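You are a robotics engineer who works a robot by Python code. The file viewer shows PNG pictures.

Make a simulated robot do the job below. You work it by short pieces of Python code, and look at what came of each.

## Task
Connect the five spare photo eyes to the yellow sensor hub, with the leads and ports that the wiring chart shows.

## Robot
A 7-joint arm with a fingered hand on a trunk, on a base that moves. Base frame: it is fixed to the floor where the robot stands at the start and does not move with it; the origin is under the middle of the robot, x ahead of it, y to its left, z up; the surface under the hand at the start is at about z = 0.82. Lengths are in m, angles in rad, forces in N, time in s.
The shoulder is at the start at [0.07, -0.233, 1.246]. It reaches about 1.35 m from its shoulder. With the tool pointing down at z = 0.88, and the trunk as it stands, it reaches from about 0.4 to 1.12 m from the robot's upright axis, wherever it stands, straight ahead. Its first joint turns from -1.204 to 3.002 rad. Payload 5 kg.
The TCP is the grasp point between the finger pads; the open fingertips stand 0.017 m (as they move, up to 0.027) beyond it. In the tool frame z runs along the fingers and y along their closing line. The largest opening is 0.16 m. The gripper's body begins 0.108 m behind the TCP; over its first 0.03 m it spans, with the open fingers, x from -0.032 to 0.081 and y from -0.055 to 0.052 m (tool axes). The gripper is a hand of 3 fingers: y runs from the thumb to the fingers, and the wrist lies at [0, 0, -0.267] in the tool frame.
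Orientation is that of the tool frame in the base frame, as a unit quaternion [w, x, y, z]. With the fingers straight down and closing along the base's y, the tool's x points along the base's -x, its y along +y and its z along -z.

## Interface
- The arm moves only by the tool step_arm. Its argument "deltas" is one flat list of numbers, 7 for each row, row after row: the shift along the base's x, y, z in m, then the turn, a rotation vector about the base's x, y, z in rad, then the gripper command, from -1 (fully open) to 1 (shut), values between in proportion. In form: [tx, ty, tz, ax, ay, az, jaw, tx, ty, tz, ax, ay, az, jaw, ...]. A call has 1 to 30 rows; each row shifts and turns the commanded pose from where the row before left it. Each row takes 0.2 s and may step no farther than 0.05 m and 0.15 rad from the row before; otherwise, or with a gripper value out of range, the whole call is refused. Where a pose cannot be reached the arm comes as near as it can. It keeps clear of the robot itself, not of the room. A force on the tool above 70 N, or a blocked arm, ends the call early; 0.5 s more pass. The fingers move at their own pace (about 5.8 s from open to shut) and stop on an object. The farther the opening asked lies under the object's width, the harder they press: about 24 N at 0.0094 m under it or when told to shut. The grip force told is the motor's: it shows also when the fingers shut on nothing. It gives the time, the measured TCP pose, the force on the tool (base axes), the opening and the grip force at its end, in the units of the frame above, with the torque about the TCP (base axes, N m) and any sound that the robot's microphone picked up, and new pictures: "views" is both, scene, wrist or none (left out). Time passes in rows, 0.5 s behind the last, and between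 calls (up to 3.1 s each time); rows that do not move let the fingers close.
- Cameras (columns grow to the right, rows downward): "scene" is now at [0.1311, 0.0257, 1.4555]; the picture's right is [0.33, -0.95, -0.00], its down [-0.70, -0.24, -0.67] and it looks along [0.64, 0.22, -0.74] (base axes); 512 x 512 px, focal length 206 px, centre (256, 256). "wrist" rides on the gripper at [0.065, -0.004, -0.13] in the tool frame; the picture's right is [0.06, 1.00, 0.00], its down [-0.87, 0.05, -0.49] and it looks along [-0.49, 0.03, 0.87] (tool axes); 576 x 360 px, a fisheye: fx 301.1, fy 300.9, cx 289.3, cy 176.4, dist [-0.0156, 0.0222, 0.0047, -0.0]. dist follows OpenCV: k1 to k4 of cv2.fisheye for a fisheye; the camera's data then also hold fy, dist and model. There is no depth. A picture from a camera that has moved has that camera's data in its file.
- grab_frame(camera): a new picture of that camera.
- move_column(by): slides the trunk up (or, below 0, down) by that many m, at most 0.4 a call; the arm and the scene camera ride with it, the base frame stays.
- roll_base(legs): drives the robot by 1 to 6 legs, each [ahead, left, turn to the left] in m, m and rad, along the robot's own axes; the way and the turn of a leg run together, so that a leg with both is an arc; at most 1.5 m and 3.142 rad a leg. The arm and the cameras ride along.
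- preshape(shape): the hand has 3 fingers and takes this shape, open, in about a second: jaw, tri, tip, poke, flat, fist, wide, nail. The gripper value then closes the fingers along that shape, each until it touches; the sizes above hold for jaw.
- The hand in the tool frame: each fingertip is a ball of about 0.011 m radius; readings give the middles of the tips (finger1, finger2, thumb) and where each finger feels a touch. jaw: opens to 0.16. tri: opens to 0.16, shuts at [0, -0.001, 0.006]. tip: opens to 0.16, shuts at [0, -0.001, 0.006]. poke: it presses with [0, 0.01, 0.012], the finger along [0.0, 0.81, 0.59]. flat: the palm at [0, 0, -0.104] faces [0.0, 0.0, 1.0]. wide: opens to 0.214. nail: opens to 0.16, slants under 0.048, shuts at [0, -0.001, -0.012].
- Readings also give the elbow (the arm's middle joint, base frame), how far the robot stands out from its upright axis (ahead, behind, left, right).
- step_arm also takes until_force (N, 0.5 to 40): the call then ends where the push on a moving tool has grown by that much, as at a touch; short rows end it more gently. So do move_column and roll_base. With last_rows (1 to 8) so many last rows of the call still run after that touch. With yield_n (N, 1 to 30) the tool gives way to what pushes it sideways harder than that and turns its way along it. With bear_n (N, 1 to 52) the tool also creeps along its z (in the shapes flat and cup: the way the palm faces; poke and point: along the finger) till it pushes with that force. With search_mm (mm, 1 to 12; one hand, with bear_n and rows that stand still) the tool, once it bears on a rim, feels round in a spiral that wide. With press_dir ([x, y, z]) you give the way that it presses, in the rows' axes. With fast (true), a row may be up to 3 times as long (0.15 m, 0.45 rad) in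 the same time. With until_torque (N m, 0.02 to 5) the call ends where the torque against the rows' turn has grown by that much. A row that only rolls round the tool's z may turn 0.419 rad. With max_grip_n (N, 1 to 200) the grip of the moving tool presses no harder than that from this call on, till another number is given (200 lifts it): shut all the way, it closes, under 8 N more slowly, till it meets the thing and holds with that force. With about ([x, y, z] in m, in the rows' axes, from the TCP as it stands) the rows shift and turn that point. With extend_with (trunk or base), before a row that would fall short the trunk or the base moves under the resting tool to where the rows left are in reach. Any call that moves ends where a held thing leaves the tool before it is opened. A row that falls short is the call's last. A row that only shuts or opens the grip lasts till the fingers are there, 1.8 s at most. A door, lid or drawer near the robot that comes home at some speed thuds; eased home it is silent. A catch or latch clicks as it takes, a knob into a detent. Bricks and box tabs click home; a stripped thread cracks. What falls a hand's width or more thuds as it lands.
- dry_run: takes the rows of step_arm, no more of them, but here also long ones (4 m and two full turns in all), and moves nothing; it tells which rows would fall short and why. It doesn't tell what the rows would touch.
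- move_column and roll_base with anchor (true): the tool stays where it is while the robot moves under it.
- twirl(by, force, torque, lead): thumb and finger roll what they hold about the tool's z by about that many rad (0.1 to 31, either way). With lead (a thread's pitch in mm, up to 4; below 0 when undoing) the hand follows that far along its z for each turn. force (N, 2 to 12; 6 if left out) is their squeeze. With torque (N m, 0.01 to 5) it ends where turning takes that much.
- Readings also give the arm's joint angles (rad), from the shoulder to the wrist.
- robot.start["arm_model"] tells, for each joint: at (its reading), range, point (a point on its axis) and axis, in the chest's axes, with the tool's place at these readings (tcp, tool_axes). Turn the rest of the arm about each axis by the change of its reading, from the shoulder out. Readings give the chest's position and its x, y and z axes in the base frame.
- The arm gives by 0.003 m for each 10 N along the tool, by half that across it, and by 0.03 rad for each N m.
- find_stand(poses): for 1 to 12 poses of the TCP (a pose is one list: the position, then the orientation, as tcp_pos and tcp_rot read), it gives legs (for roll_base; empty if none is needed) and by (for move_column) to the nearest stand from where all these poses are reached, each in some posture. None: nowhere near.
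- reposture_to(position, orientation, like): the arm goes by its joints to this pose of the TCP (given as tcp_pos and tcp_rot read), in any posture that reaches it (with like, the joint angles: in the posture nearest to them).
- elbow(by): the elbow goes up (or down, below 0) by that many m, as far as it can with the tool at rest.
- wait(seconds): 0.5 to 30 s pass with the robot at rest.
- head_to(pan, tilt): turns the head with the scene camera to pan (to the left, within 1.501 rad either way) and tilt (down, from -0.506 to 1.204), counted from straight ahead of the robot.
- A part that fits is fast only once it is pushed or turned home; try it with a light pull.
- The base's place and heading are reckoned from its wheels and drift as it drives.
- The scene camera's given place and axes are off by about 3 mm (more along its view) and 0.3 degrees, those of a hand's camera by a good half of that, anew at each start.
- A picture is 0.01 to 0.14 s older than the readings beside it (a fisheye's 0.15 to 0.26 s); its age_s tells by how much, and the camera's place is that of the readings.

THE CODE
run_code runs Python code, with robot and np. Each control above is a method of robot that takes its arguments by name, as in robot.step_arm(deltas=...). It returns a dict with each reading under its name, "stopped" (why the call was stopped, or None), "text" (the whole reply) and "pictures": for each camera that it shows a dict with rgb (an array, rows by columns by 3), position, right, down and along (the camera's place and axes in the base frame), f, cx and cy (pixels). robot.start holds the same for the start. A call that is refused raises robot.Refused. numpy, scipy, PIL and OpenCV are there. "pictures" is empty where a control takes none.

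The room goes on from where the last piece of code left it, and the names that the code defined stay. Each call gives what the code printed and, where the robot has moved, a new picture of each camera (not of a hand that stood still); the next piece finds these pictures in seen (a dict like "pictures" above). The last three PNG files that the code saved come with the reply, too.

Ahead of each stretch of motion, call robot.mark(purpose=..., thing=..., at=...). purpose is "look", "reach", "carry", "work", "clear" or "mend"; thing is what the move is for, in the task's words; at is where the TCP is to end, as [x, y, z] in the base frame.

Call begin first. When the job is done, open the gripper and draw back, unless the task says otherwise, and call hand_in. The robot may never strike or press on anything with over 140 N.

Request:
begin()

```text
The code runs in /workdir/runs/start0.
t: 0.0
tcp_pos: [0.516, 0.3342, 1.0616]
tcp_rot: [-0.001, 0.0, 1.0, 0.0]
wrist_force: [0.1, -0.7, 0.4]
moment: [0.03, -0.01, 0.04]
width: 0.16
finger_force: 0.2
shape: jaw
fingertips: [[0.0145, 0.0899, 0.0072], [-0.0154, 0.0901, 0.0064], [-0.0005, -0.0924, 0.0051]]
joint angles: [1.953, -0.188, -1.553, 1.709, -1.461, 0.361, 1.92]
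elbow: [0.572, -0.0893, 1.4526]
trunk travel left (down, up): [-0.636, 0.304]
robot x, y, heading: [0.0013, -0.0019, 0.0]
stands out: [0.673, 0.28, 0.436, 0.314]
chest position: [0.0049, -0.0006, 1.2452]
chest axes: [[1.0, 0.0, -0.0042], [0.0, 1.0, 0.0001], [0.0042, -0.0001, 1.0]]
head pan, tilt: [0.333, 0.827]
at 0 s; pictures: scene, wrist
```

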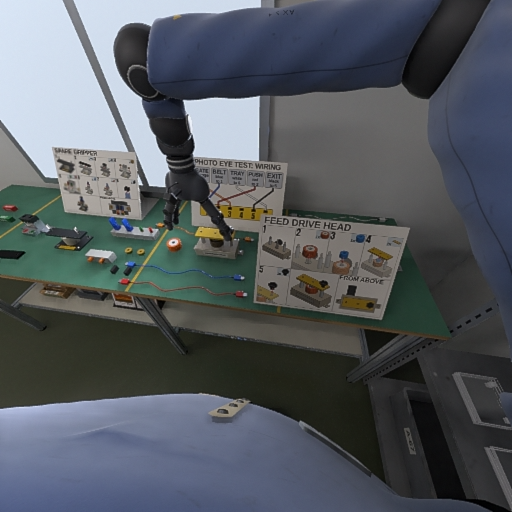

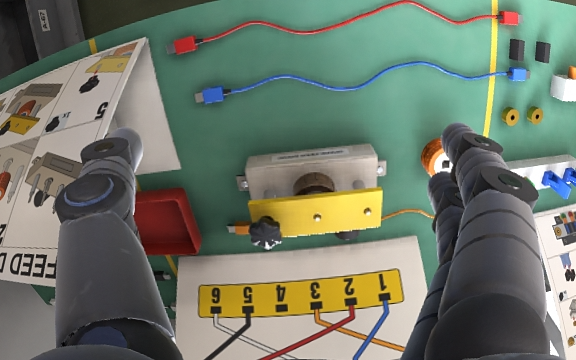

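```python
from PIL import Image
import cv2, json
s=robot.start
print(s.keys())
for k,v in s['pictures'].items():
    print(k,{a:(b if a!='rgb' else b.shape) for a,b in v.items()})
print(s['arm_model'])
def up(img,name,box=None,sc=3):
    if box is not None:
        img=img[box[1]:box[3],box[0]:box[2]]
    Image.fromarray(cv2.resize(img,None,fx=sc,fy=sc,interpolation=cv2.INTER_CUBIC)).save(name)
up(s['pictures']['scene']['rgb'],'a.png',(0,130,450,350),3.5)
up(s['pictures']['scene']['rgb'],'b.png',(170,145,310,265),9)
up(s['pictures']['wrist']['rgb'],'c.png',None,2.5)
```

```text
dict_keys(['stopped', 'text', 't', 'tcp_pos', 'tcp_rot', 'wrist_force', 'moment', 'width', 'finger_force', 'shape', 'fingertips', 'joint angles', 'elbow', 'trunk travel left (down, up)', 'robot x, y, heading', 'stands out', 'chest position', 'chest axes', 'head pan, tilt', 'pictures', 'arm_model'])
scene {'position': array([0.1311, 0.0257, 1.4555]), 'right': array([ 0.3266, -0.9452, -0.0015]), 'down': array([-0.6989, -0.2404, -0.6736]), 'along': array([ 0.6363,  0.2211, -0.7391]), 'f': 205.8, 'cx': 256.0, 'cy': 256.0, 'age_s': 0.025, 'rgb': (512, 512, 3)}
wrist {'position': array([0.4506, 0.3305, 1.192 ]), 'right': array([-0.0632,  0.998 , -0.0015]), 'down': array([0.8697, 0.0558, 0.4906]), 'along': array([ 0.4896,  0.0297, -0.8714]), 'f': 301.1, 'cx': 289.3, 'cy': 176.4, 'fy': 300.9, 'dist': array([-0.0156,  0.0222,  0.0047, -0.    ]), 'model': 'fisheye', 'age_s': 0.201, 'rgb': (360, 576, 3)}
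{'at': [1.9539, -0.18832, -1.55299, 1.70868, -1.46119, 0.36163, 1.92056], 'range': [[-1.15192, 2.96706], [-0.40143, 2.56563], [-2.56563, 2.56563], [0.03491, 2.51327], [-1.46608, 1.46608], [-2.00713, 2.00713], [-3.00197, 3.00197]], 'point': [[0.0647, -0.1451, 0.0008], [0.0647, -0.2331, 0.0008], [0.2179, -0.2015, 0.0633], [0.5687, -0.0909, 0.2071], [0.473, 0.323, 0.1762], [0.505, 0.3343, 0.0883], [0.5054, 0.3343, 0.0333]], 'axis': [[0.0, -1.0, 0.0001], [0.3777, -0.0001, -0.9259], [0.9096, 0.1873, 0.371], [-0.3745, -0.0174, 0.9271], [0.8762, 0.3206, 0.36], [-0.3426, 0.9395, -0.0028], [0.0072, -0.0003, -1.0]], 'slides': [False, False, False, False, False, False, False], 'tcp': [0.5069, 0.3343, -0.1784], 'tool_axes': [[-1.0, 0.0, -0.0072], [0.0, 1.0, -0.0003], [0.0072, -0.0003, -1.0]]}
at 0 s; pictures: a.png, b.png, c.png
```

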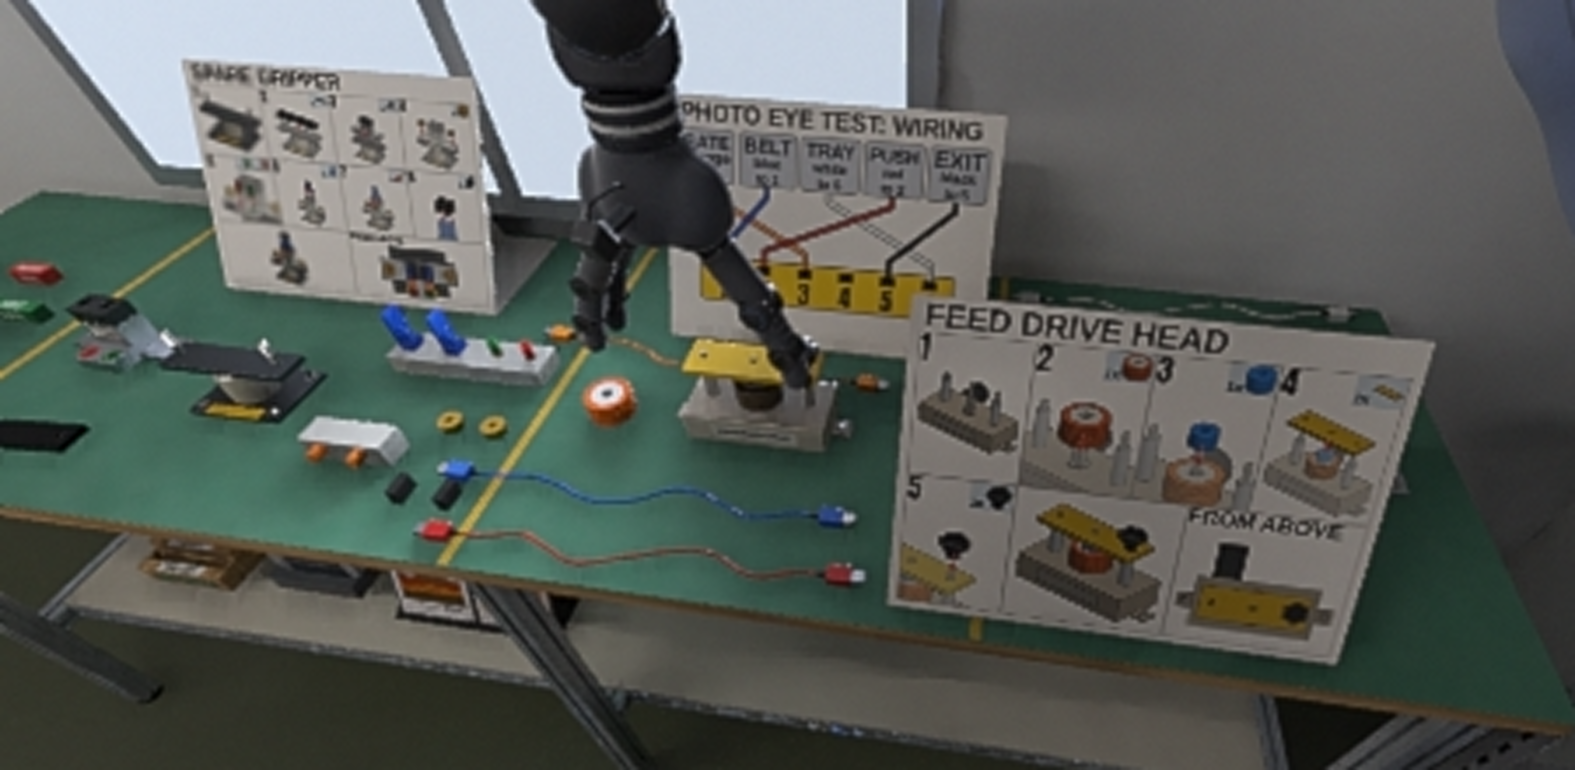

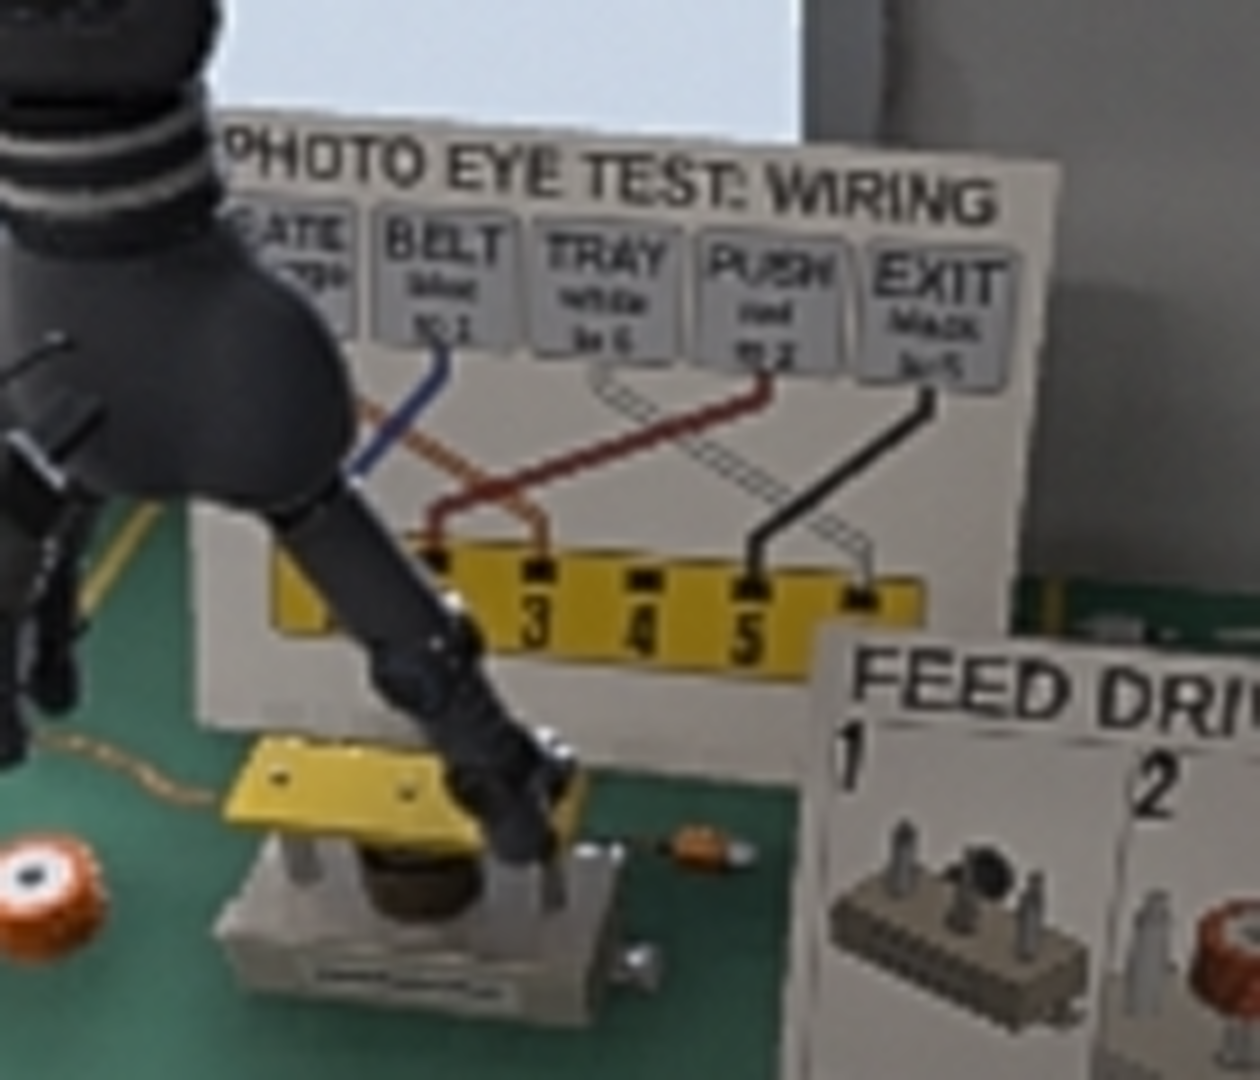

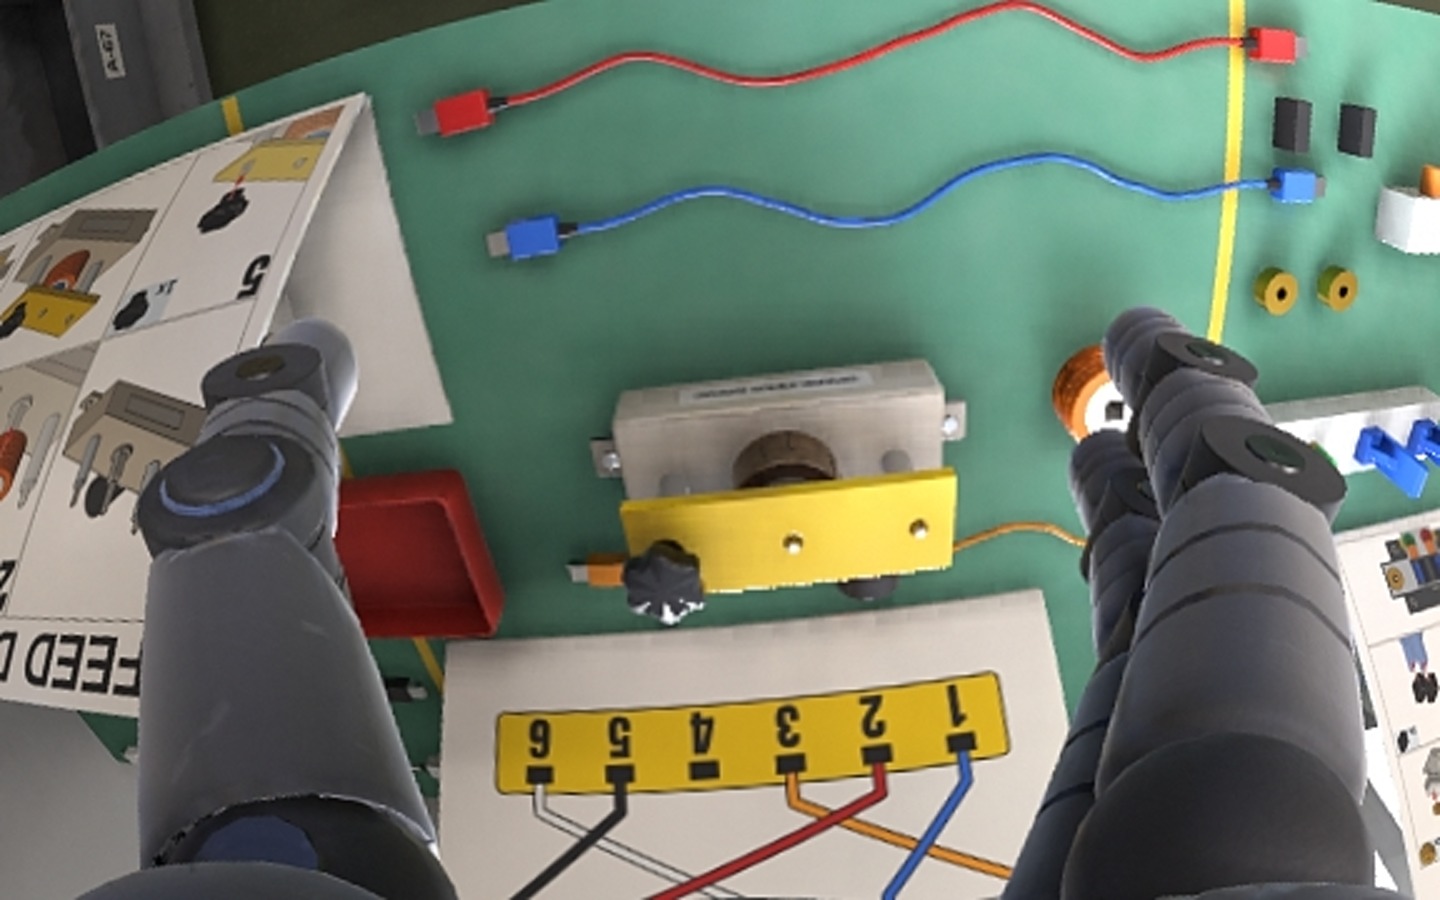

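```python
robot.mark(purpose="look", thing="yellow sensor hub and photo eyes", at=list(s['tcp_pos']))
r=robot.head_to(pan=1.0,tilt=0.6)
print(r['text'])
P1=r['pictures']['scene']
up(P1['rgb'],'a.png',None,2.5)
```

```text
t: 1.4
tcp_pos: [0.5162, 0.3342, 1.0617]
tcp_rot: [-0.001, 0.0, 1.0, 0.0]
wrist_force: [0.2, 0.3, 0.3]
moment: [-0.01, -0.03, -0.03]
width: 0.16
finger_force: 0.1
shape: jaw
fingertips: [[0.0145, 0.0899, 0.0072], [-0.0154, 0.0901, 0.0064], [-0.0005, -0.0924, 0.0051]]
joint angles: [1.953, -0.188, -1.553, 1.709, -1.461, 0.363, 1.92]
elbow: [0.572, -0.0893, 1.4526]
trunk travel left (down, up): [-0.636, 0.304]
robot x, y, heading: [0.0013, -0.0019, 0.0]
stands out: [0.673, 0.28, 0.436, 0.314]
chest position: [0.0049, -0.0005, 1.2452]
chest axes: [[1.0, 0.0, -0.0042], [0.0, 1.0, 0.0001], [0.0042, -0.0001, 1.0]]
head pan, tilt: [1.002, 0.6]
at 1 s; pictures: scene, wrist, a.png
```

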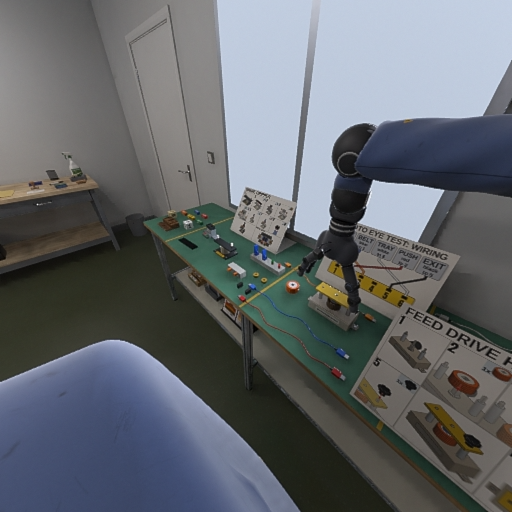

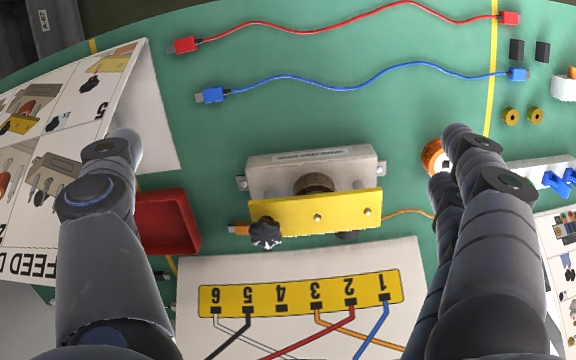

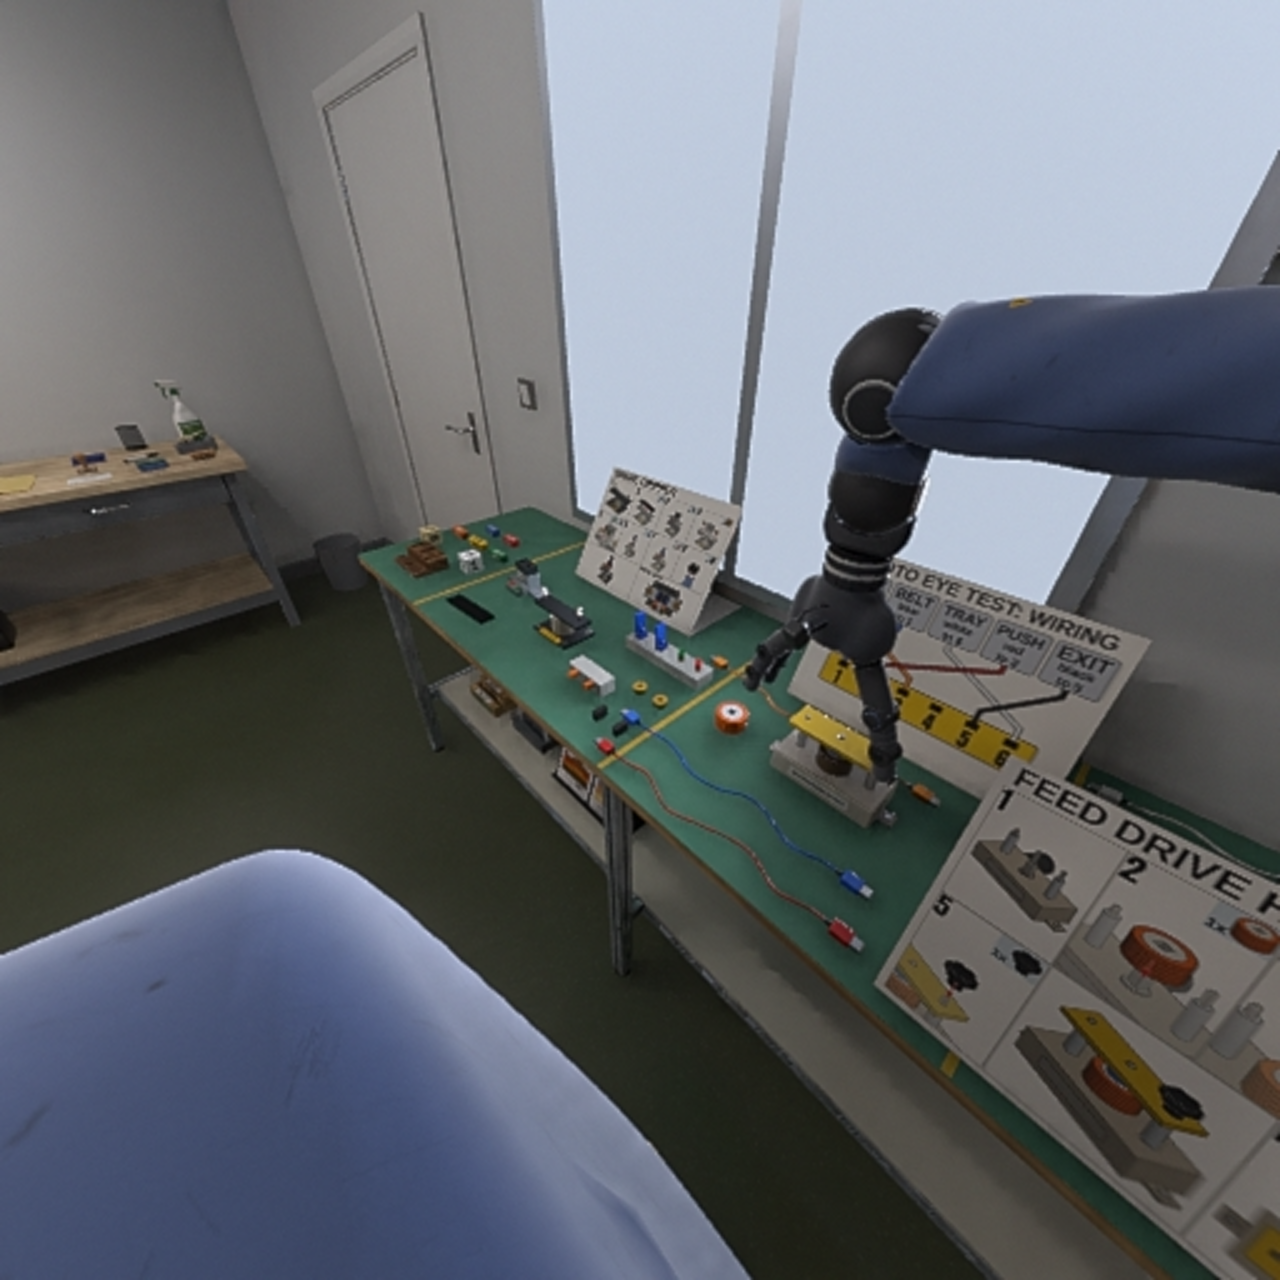

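```python
r=robot.head_to(pan=-1.0,tilt=0.6)
P2=r['pictures']['scene']
up(P2['rgb'],'a.png',None,2.5)
```

```text
at 4 s; pictures: scene, wrist, a.png
```

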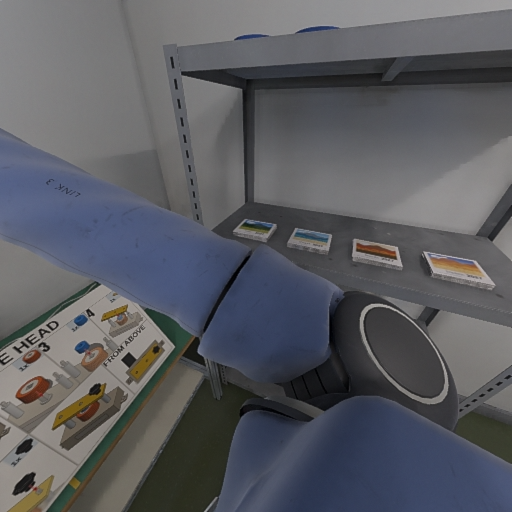

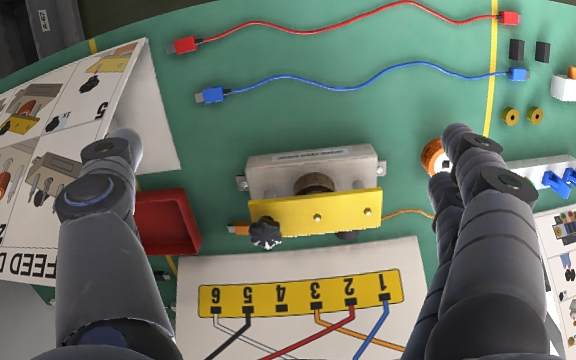

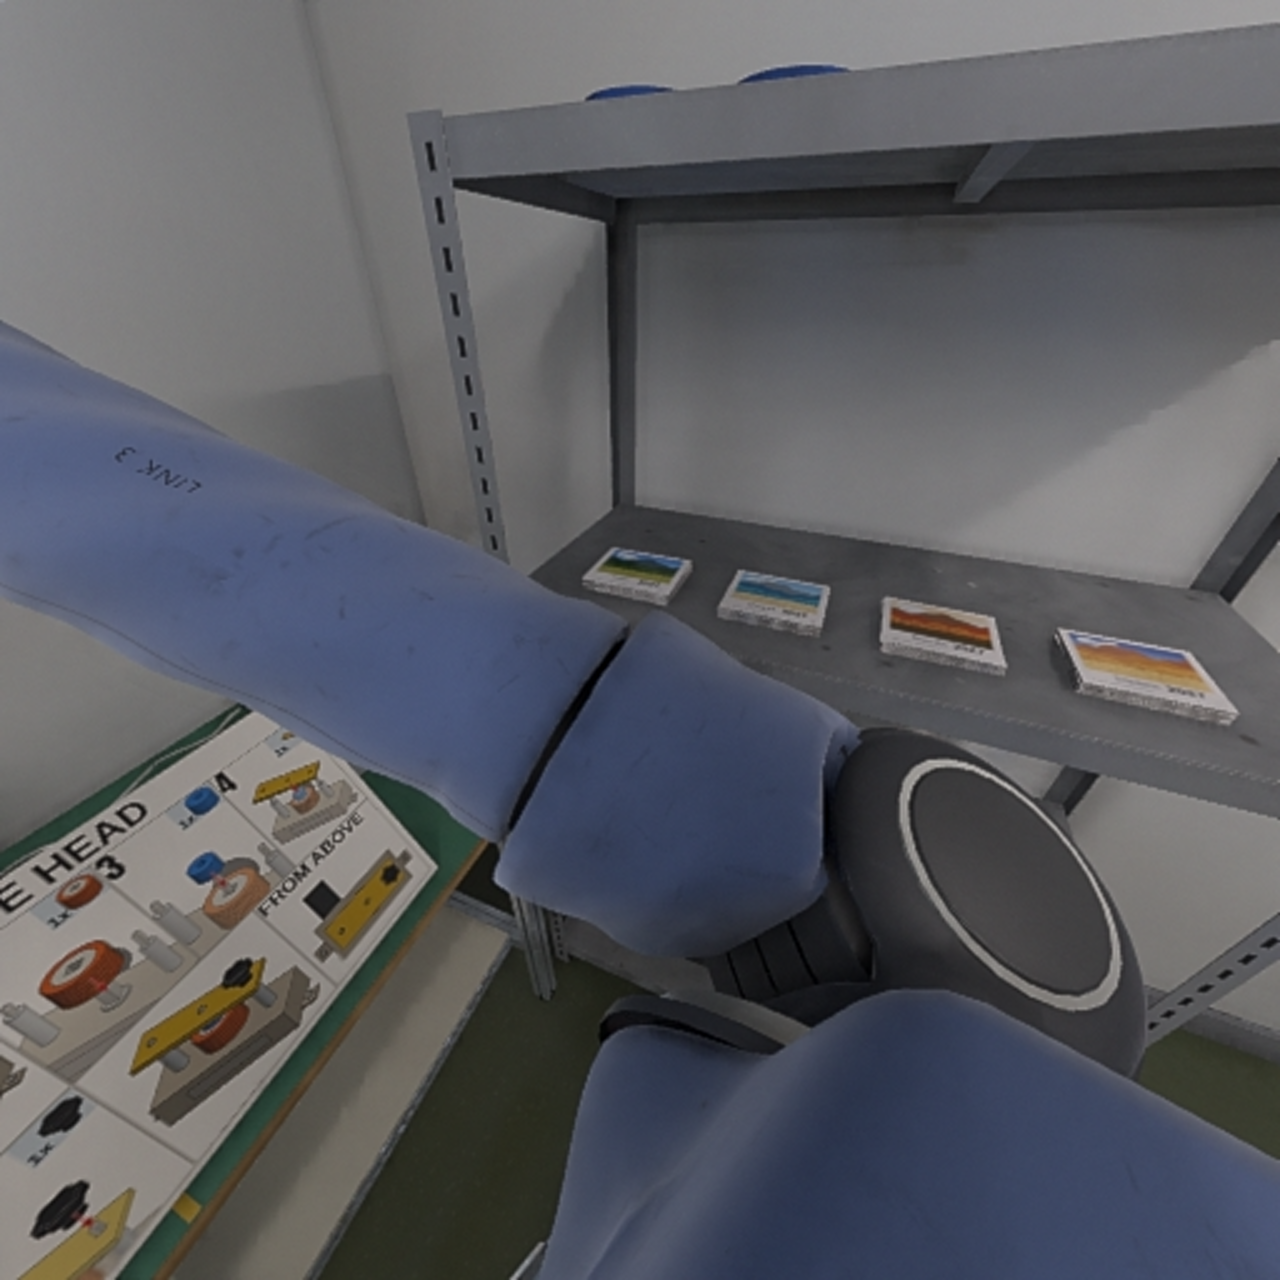

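```python
def ray(P,u,v):
    if P.get('model')=='fisheye':
        K=np.array([[P['f'],0,P['cx']],[0,P['fy'],P['cy']],[0,0,1]])
        x=(u-P['cx'])/P['f'];y=(v-P['cy'])/P['fy']
        td=np.hypot(x,y); th=td; k=P['dist']
        for i in range(20):
            th=td/(1+k[0]*th**2+k[1]*th**4+k[2]*th**6+k[3]*th**8)
        d=np.array([np.sin(th)*x/max(td,1e-9),np.sin(th)*y/max(td,1e-9),np.cos(th)])
    else:
        d=np.array([(u-P['cx'])/P['f'],(v-P['cy'])/P['f'],1.0])
    w=d[0]*np.array(P['right'])+d[1]*np.array(P['down'])+d[2]*np.array(P['along'])
    return np.array(P['position']),w/np.linalg.norm(w)
def onz(P,u,v,z=0.82):
    o,d=ray(P,u,v); return o+d*(z-o[2])/d[2]
def proj(P,X):
    X=np.atleast_2d(X)-np.array(P['position'])
    c=np.stack([X@P['right'],X@P['down'],X@P['along']],1)
    if P.get('model')=='fisheye':
        rr=np.hypot(c[:,0],c[:,1]); th=np.arctan2(rr,c[:,2]);k=P['dist']
        td=th*(1+k[0]*th**2+k[1]*th**4+k[2]*th**6+k[3]*th**8)
        sc=td/np.maximum(rr,1e-12)
        return np.stack([P['cx']+P['f']*c[:,0]*sc,P['cy']+P['fy']*c[:,1]*sc],1)
    return np.stack([P['cx']+P['f']*c[:,0]/c[:,2],P['cy']+P['f']*c[:,1]/c[:,2]],1)
def tri(obs):
    A=np.zeros((3,3));b=np.zeros(3);R=[]
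    for P,u,v in obs:
        o,d=ray(P,u,v);M=np.eye(3)-np.outer(d,d);A+=M;b+=M@o;R.append((o,M))
    X=np.linalg.solve(A,b)
    return X,[round(float(np.linalg.norm(M@(X-o))),4) for o,M in R]
np.set_printoptions(precision=4,suppress=True,linewidth=150)
P0=s['pictures']['scene'];W0=s['pictures']['wrist']
def A(u,v): return (u/3.5-0.36,130+v/3.5-0.36)
for n,p in dict(feedBL=(890,603),feedBR=(1337,663),wirBL=(672,335),edgeL=(0,508),edgeR=(1570,722),backR=(1383,312),backM=(1003,277),redL=(436,531),redR=(840,575),blueL=(460,470),blueR=(833,516),orL=(563,333),orR=(868,382),whL=(1028,297),whR=(1340,313),spBL=(228,287),spBR=(495,314)).items():
    print(n,onz(P0,*A(*p)))
def B(u,v): return (u/2.5-0.3,v/2.5-0.3)
print('feedTL',tri([(P0,*A(915,294)),(P1,*B(1012,757)),(W0,*B(140,715))]))
for n,p in dict(redL=(1275,45),redR=(463,113),blueL=(1295,185),blueR=(533,237),feedBL=(366,95),feedBack=(453,421),wirBR=(447,643),wirBL=(1042,590),black=(400,690)).items():
    print(n,onz(W0,*B(*p)))
print(tri([(P0,*A(840,575)),(W0,*B(463,113))]))
print(tri([(P0,*A(436,531)),(W0,*B(1275,45))]))
print(tri([(P0,*A(890,603)),(W0,*B(366,95))]))
for z in (1.0,1.05,1.1): print(onz(P0,*A(915,294),z),onz(P0,*A(1435,342),z),onz(P0,*A(1006,115),z))
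```

```text
feedBL [0.472  0.1522 0.82  ]
feedBR [ 0.5484 -0.2628  0.82  ]
wirBL [0.7665 0.5757 0.82  ]
edgeL [0.2629 1.121  0.82  ]
edgeR [ 0.5559 -0.4531  0.82  ]
backR [ 1.1414 -0.3575  0.82  ]
backM [1.049  0.1751 0.82  ]
redL [0.3951 0.6423 0.82  ]
redR [0.4857 0.2112 0.82  ]
blueL [0.473  0.6791 0.82  ]
blueR [0.5524 0.2466 0.82  ]
orL [0.7212 0.7211 0.82  ]
orR [0.7655 0.286  0.82  ]
whL [1.0119 0.1289 0.82  ]
whR [ 1.119  -0.2994  0.82  ]
spBL [0.6497 1.2604 0.82  ]
spBR [0.7255 0.8395 0.82  ]
feedTL (array([0.6053, 0.175 , 1.0917]), [0.002, 0.0026, 0.0006])
redL [0.3863 0.6339 0.82  ]
redR [0.48   0.2013 0.82  ]
blueL [0.4628 0.6711 0.82  ]
blueR [0.5454 0.2377 0.82  ]
feedBL [0.4675 0.147  0.82  ]
feedBack [0.6559 0.1841 0.82  ]
wirBR [0.8411 0.1519 0.82  ]
wirBL [0.7638 0.5718 0.82  ]
black [0.9032 0.0995 0.82  ]
(array([0.4783, 0.2067, 0.8342]), [0.0007, 0.0007])
(array([0.3883, 0.6238, 0.8359]), [0.0023, 0.0023])
(array([0.4674, 0.1507, 0.828 ]), [0.0003, 0.0003])
[0.729  0.2133 1.    ] [ 0.8198 -0.2921  1.    ] [1.1857 0.223  1.    ]
[0.6634 0.1927 1.05  ] [ 0.7442 -0.2572  1.05  ] [1.0699 0.2013 1.05  ]
[0.5977 0.1721 1.1   ] [ 0.6686 -0.2224  1.1   ] [0.9542 0.1796 1.1   ]
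at 4 s; pictures: none, as the robot has not moved
```

```python
robot.mark(purpose="look", thing="yellow sensor hub and photo eyes", at=[0.516,0.334,1.35])
r=robot.head_to(pan=0.1,tilt=0.9)
r=robot.move_column(by=0.29)
print(r['text'])
P3=robot.grab_frame(camera='scene')['pictures']['scene']
W3=robot.grab_frame(camera='wrist')['pictures']['wrist']
up(P3['rgb'],'a.png',(100,180,420,360),5)
up(W3['rgb'],'b.png',None,2.5)
```

```text
t: 9.6
tcp_pos: [0.5161, 0.3349, 1.3524]
tcp_rot: [-0.001, 0.0, 1.0, 0.0]
wrist_force: [0.5, 0.9, -0.3]
moment: [0.0, 0.02, -0.02]
width: 0.16
finger_force: 0.1
shape: jaw
fingertips: [[0.0145, 0.0899, 0.0072], [-0.0154, 0.0901, 0.0064], [-0.0005, -0.0924, 0.0051]]
joint angles: [1.953, -0.188, -1.553, 1.71, -1.459, 0.361, 1.922]
elbow: [0.5752, -0.0922, 1.7385]
trunk travel left (down, up): [-0.926, 0.014]
robot x, y, heading: [0.0013, -0.0019, 0.0]
stands out: [0.675, 0.28, 0.437, 0.314]
chest position: [0.0079, -0.001, 1.5352]
chest axes: [[1.0, 0.0, -0.0044], [0.0, 1.0, 0.0001], [0.0044, -0.0001, 1.0]]
head pan, tilt: [0.098, 0.899]
at 10 s; pictures: scene, wrist, a.png, b.png
```

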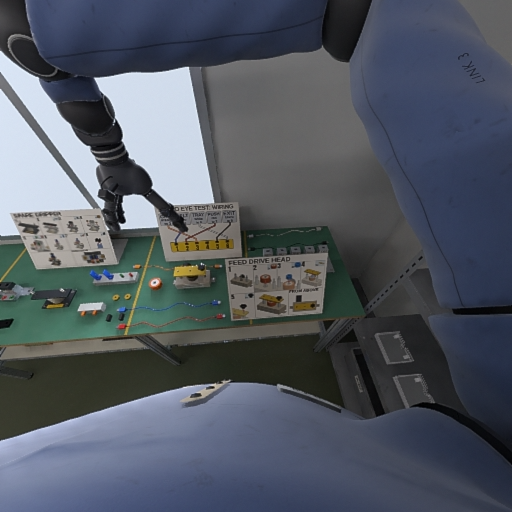

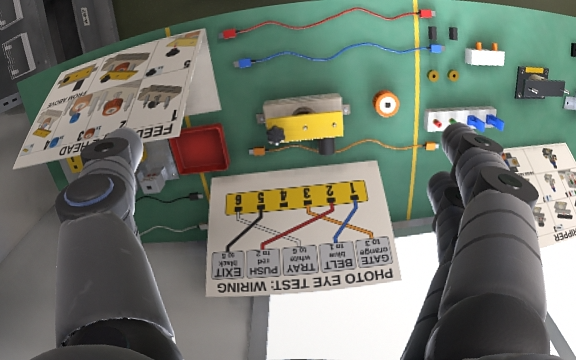

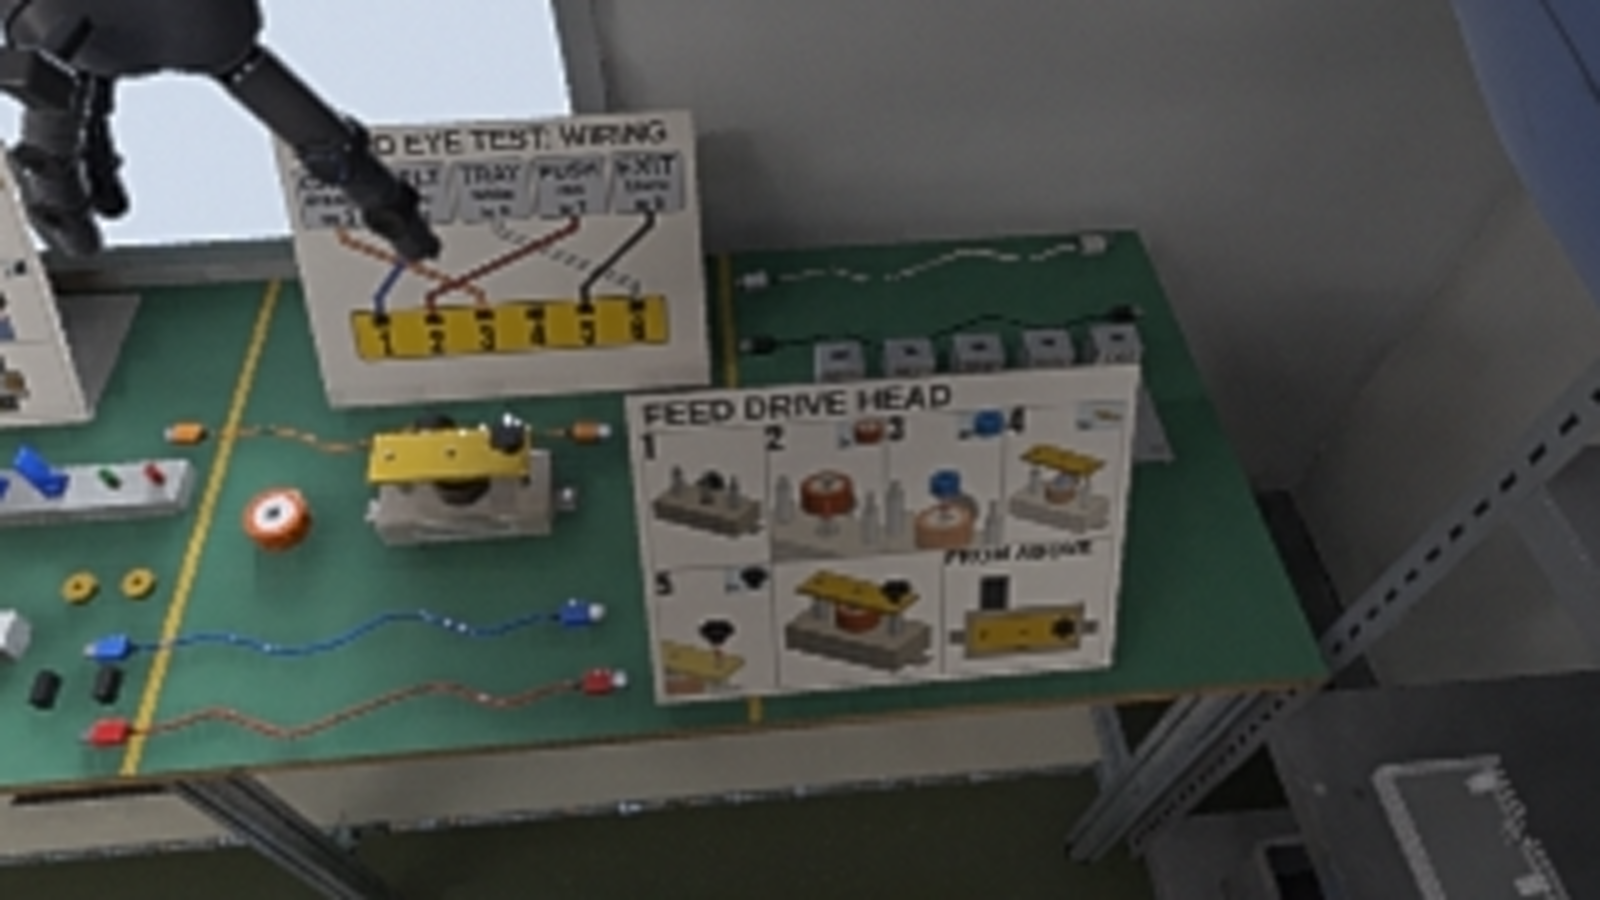

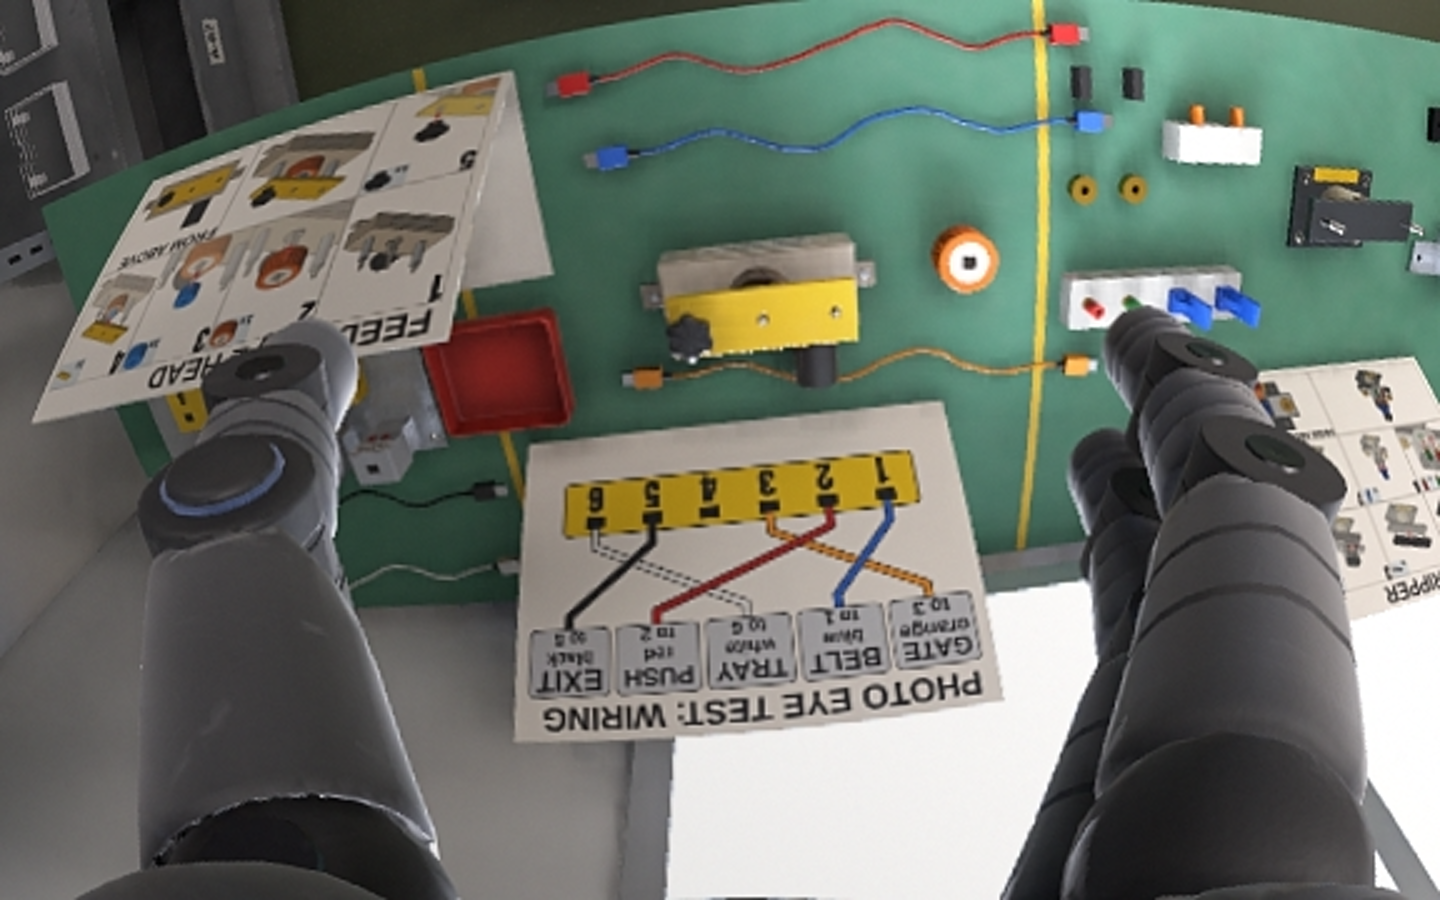

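```python
from scipy.spatial.transform import Rotation as Rot, Slerp
def q2R(q): return Rot.from_quat([q[1],q[2],q[3],q[0]])
def R2q(R):
    q=R.as_quat(); return [q[3],q[0],q[1],q[2]]
last=r
cur={'p':np.array(r['tcp_pos']),'R':q2R(r['tcp_rot']),'g':-1.0}
def rows_to(wps,p0=None,R0=None,g0=None,vs=0.04,va=0.13):
    p=cur['p'] if p0 is None else p0; R=cur['R'] if R0 is None else R0; g=cur['g'] if g0 is None else g0
    rows=[]
    for w in wps:
        p1=np.array(w[0],float); R1=w[1] if w[1] is not None else R; g1=w[2] if len(w)>2 and w[2] is not None else g
        v=w[3] if len(w)>3 else vs
        rv=(R1*R.inv()).as_rotvec(); d=p1-p
        n=int(max(1,np.ceil(np.linalg.norm(d)/v),np.ceil(np.linalg.norm(rv)/va)))
        for i in range(n): rows.append(list(d/n)+list(rv/n)+[g1])
        p,R,g=p1,R1,g1
    return rows,p,R,g
flat=lambda rows:[float(x) for r_ in rows for x in r_]
Rdown=q2R([0,0,1,0])
yaw0=np.radians(10.5)
Rz=lambda a:Rot.from_rotvec([0,0,a])
rows,p,R,g=rows_to([([0.76,-0.07,1.16],Rz(yaw0)*Rdown,-1)])
print(len(rows)); d=robot.dry_run(deltas=flat(rows)); print(d)
def C(u,v): return (100+u/5-0.4,180+v/5-0.4)
print(tri([(P3,*C(838,354)),(W3,*B(372,467))]))
for z in (0.87,0.89):print(onz(P3,*C(1117,336),z))
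print('feedTR',tri([(P3,*C(1140,365)),(W3,*B(33,421)),(P0,*A(1435,342))]))
print('feedTL',tri([(P3,*C(625,394)),(W3,*B(448,341)),(P0,*A(915,294))]))
print('wirTR',tri([(P3,*C(692,111)),(W3,*B(515,741)),(P0,*A(1006,115))]))
```

```text
13
{'stopped': None, 'text': 'every row is in reach\nfingertips at the last pose, as now bent (base frame): [[0.728, 0.016, 1.154], [0.758, 0.021, 1.154], [0.776, -0.161, 1.156]]', 'every row is in reach': '', 'fingertips at the last pose, as now bent (base frame)': [[0.728, 0.016, 1.154], [0.758, 0.021, 1.154], [0.776, -0.161, 1.156]], 'pictures': {}}
(array([0.8169, 0.0172, 0.9199]), [0.0014, 0.0014])
[ 0.9168 -0.2907  0.87  ]
[ 0.8988 -0.2839  0.89  ]
feedTR (array([ 0.6902, -0.2321,  1.0866]), [0.0011, 0.0005, 0.0008])
feedTL (array([0.6157, 0.1787, 1.0892]), [0.0035, 0.0012, 0.0026])
wirTR (array([0.9783, 0.1829, 1.0908]), [0.002, 0.0011, 0.0016])
at 10 s; pictures: scene, wrist
```

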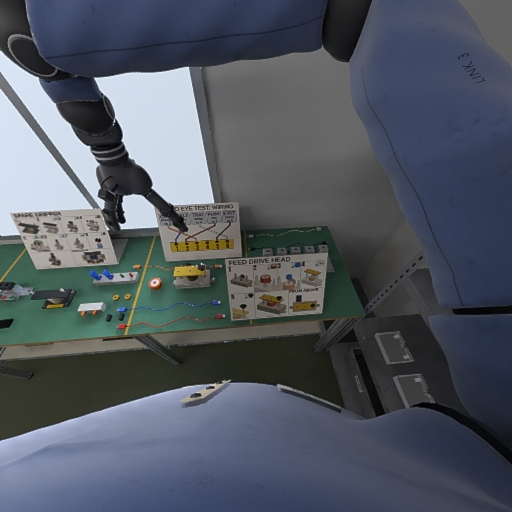

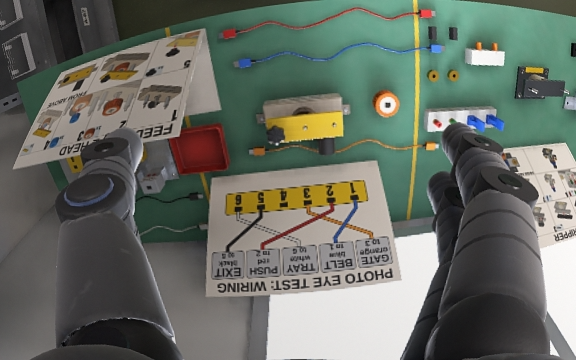

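```python
pics={}
def go(wps,views='wrist',vs=0.04,va=0.13,hold=0,show=True,**kw):
    global last
    rows,p,R,g=rows_to(wps,vs=vs,va=va)
    rows+= [[0,0,0,0,0,0,g]]*hold
    for i in range(0,len(rows),30):
        chunk=rows[i:i+30]
        r=robot.step_arm(deltas=flat(chunk),views=views if i+30>=len(rows) else 'none',**kw)
        last=r
        if r['stopped']: break
    cur['p']=np.array(r['tcp_pos']);cur['R']=q2R(r['tcp_rot']);cur['g']=g
    if show:
        print('stop:',r['stopped'],'| tcp',cur['p'],'err',cur['p']-p,'rerr',(cur['R']*R.inv()).as_rotvec(),'F',r['wrist_force'],'M',r['moment'],'w',r['width'],'ff',r['finger_force'],'q',r['joint angles'])
        extra=[l for l in r['text'].split('\n') if l.split(':')[0] not in ('t','tcp_pos','tcp_rot','wrist_force','moment','width','finger_force','shape','joint angles','trunk travel left (down, up)','robot x, y, heading','stands out','chest position','chest axes','head pan, tilt')]
        print('   ',extra)
    return r
robot.mark(purpose="look", thing="yellow sensor hub and photo eyes", at=[0.79,-0.15,1.09])
r=go([([0.75,0.05,1.17],Rz(yaw0)*Rdown,-1)])
W4=robot.grab_frame(camera='wrist')['pictures']['wrist']
r=go([([0.79,-0.15,1.09],Rz(yaw0)*Rdown,-1)])
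W5=robot.grab_frame(camera='wrist')['pictures']['wrist']
up(W4['rgb'],'a.png',None,2.5);up(W5['rgb'],'b.png',None,2.5)
```

```text
stop: None | tcp [0.7484 0.0497 1.1723] err [-0.0016 -0.0003  0.0023] rerr [ 0.0002 -0.002   0.001 ] F [-0.2, -0.6, 0.3] M [0.03, 0.01, 0.0] w 0.1601 ff 0.1 q [1.892, 0.216, -2.039, 1.717, -1.138, 0.248, 1.299]
    ['fingertips: [[0.0152, 0.0902, 0.0064], [-0.0154, 0.0894, 0.0059], [-0.0005, -0.0924, 0.0051]]', 'elbow: [0.6068, -0.3238, 1.6985]', "joints allow a turn about the tool's z of: [1.745, -4.538]"]
stop: None | tcp [ 0.7894 -0.1496  1.0877] err [-0.0006  0.0004 -0.0023] rerr [0.     0.     0.0029] F [0.2, -0.6, 0.1] M [-0.02, -0.02, 0.0] w 0.1601 ff 0.1 q [1.85, 0.464, -2.201, 1.717, -1.042, 0.169, 1.037]
    ['fingertips: [[0.0152, 0.0902, 0.0064], [-0.0154, 0.0894, 0.0059], [-0.0005, -0.0924, 0.0051]]', 'elbow: [0.575, -0.4573, 1.6571]', "joints allow a turn about the tool's z of: [2.094, -4.189]"]
at 15 s; pictures: scene, wrist, a.png, b.png
```

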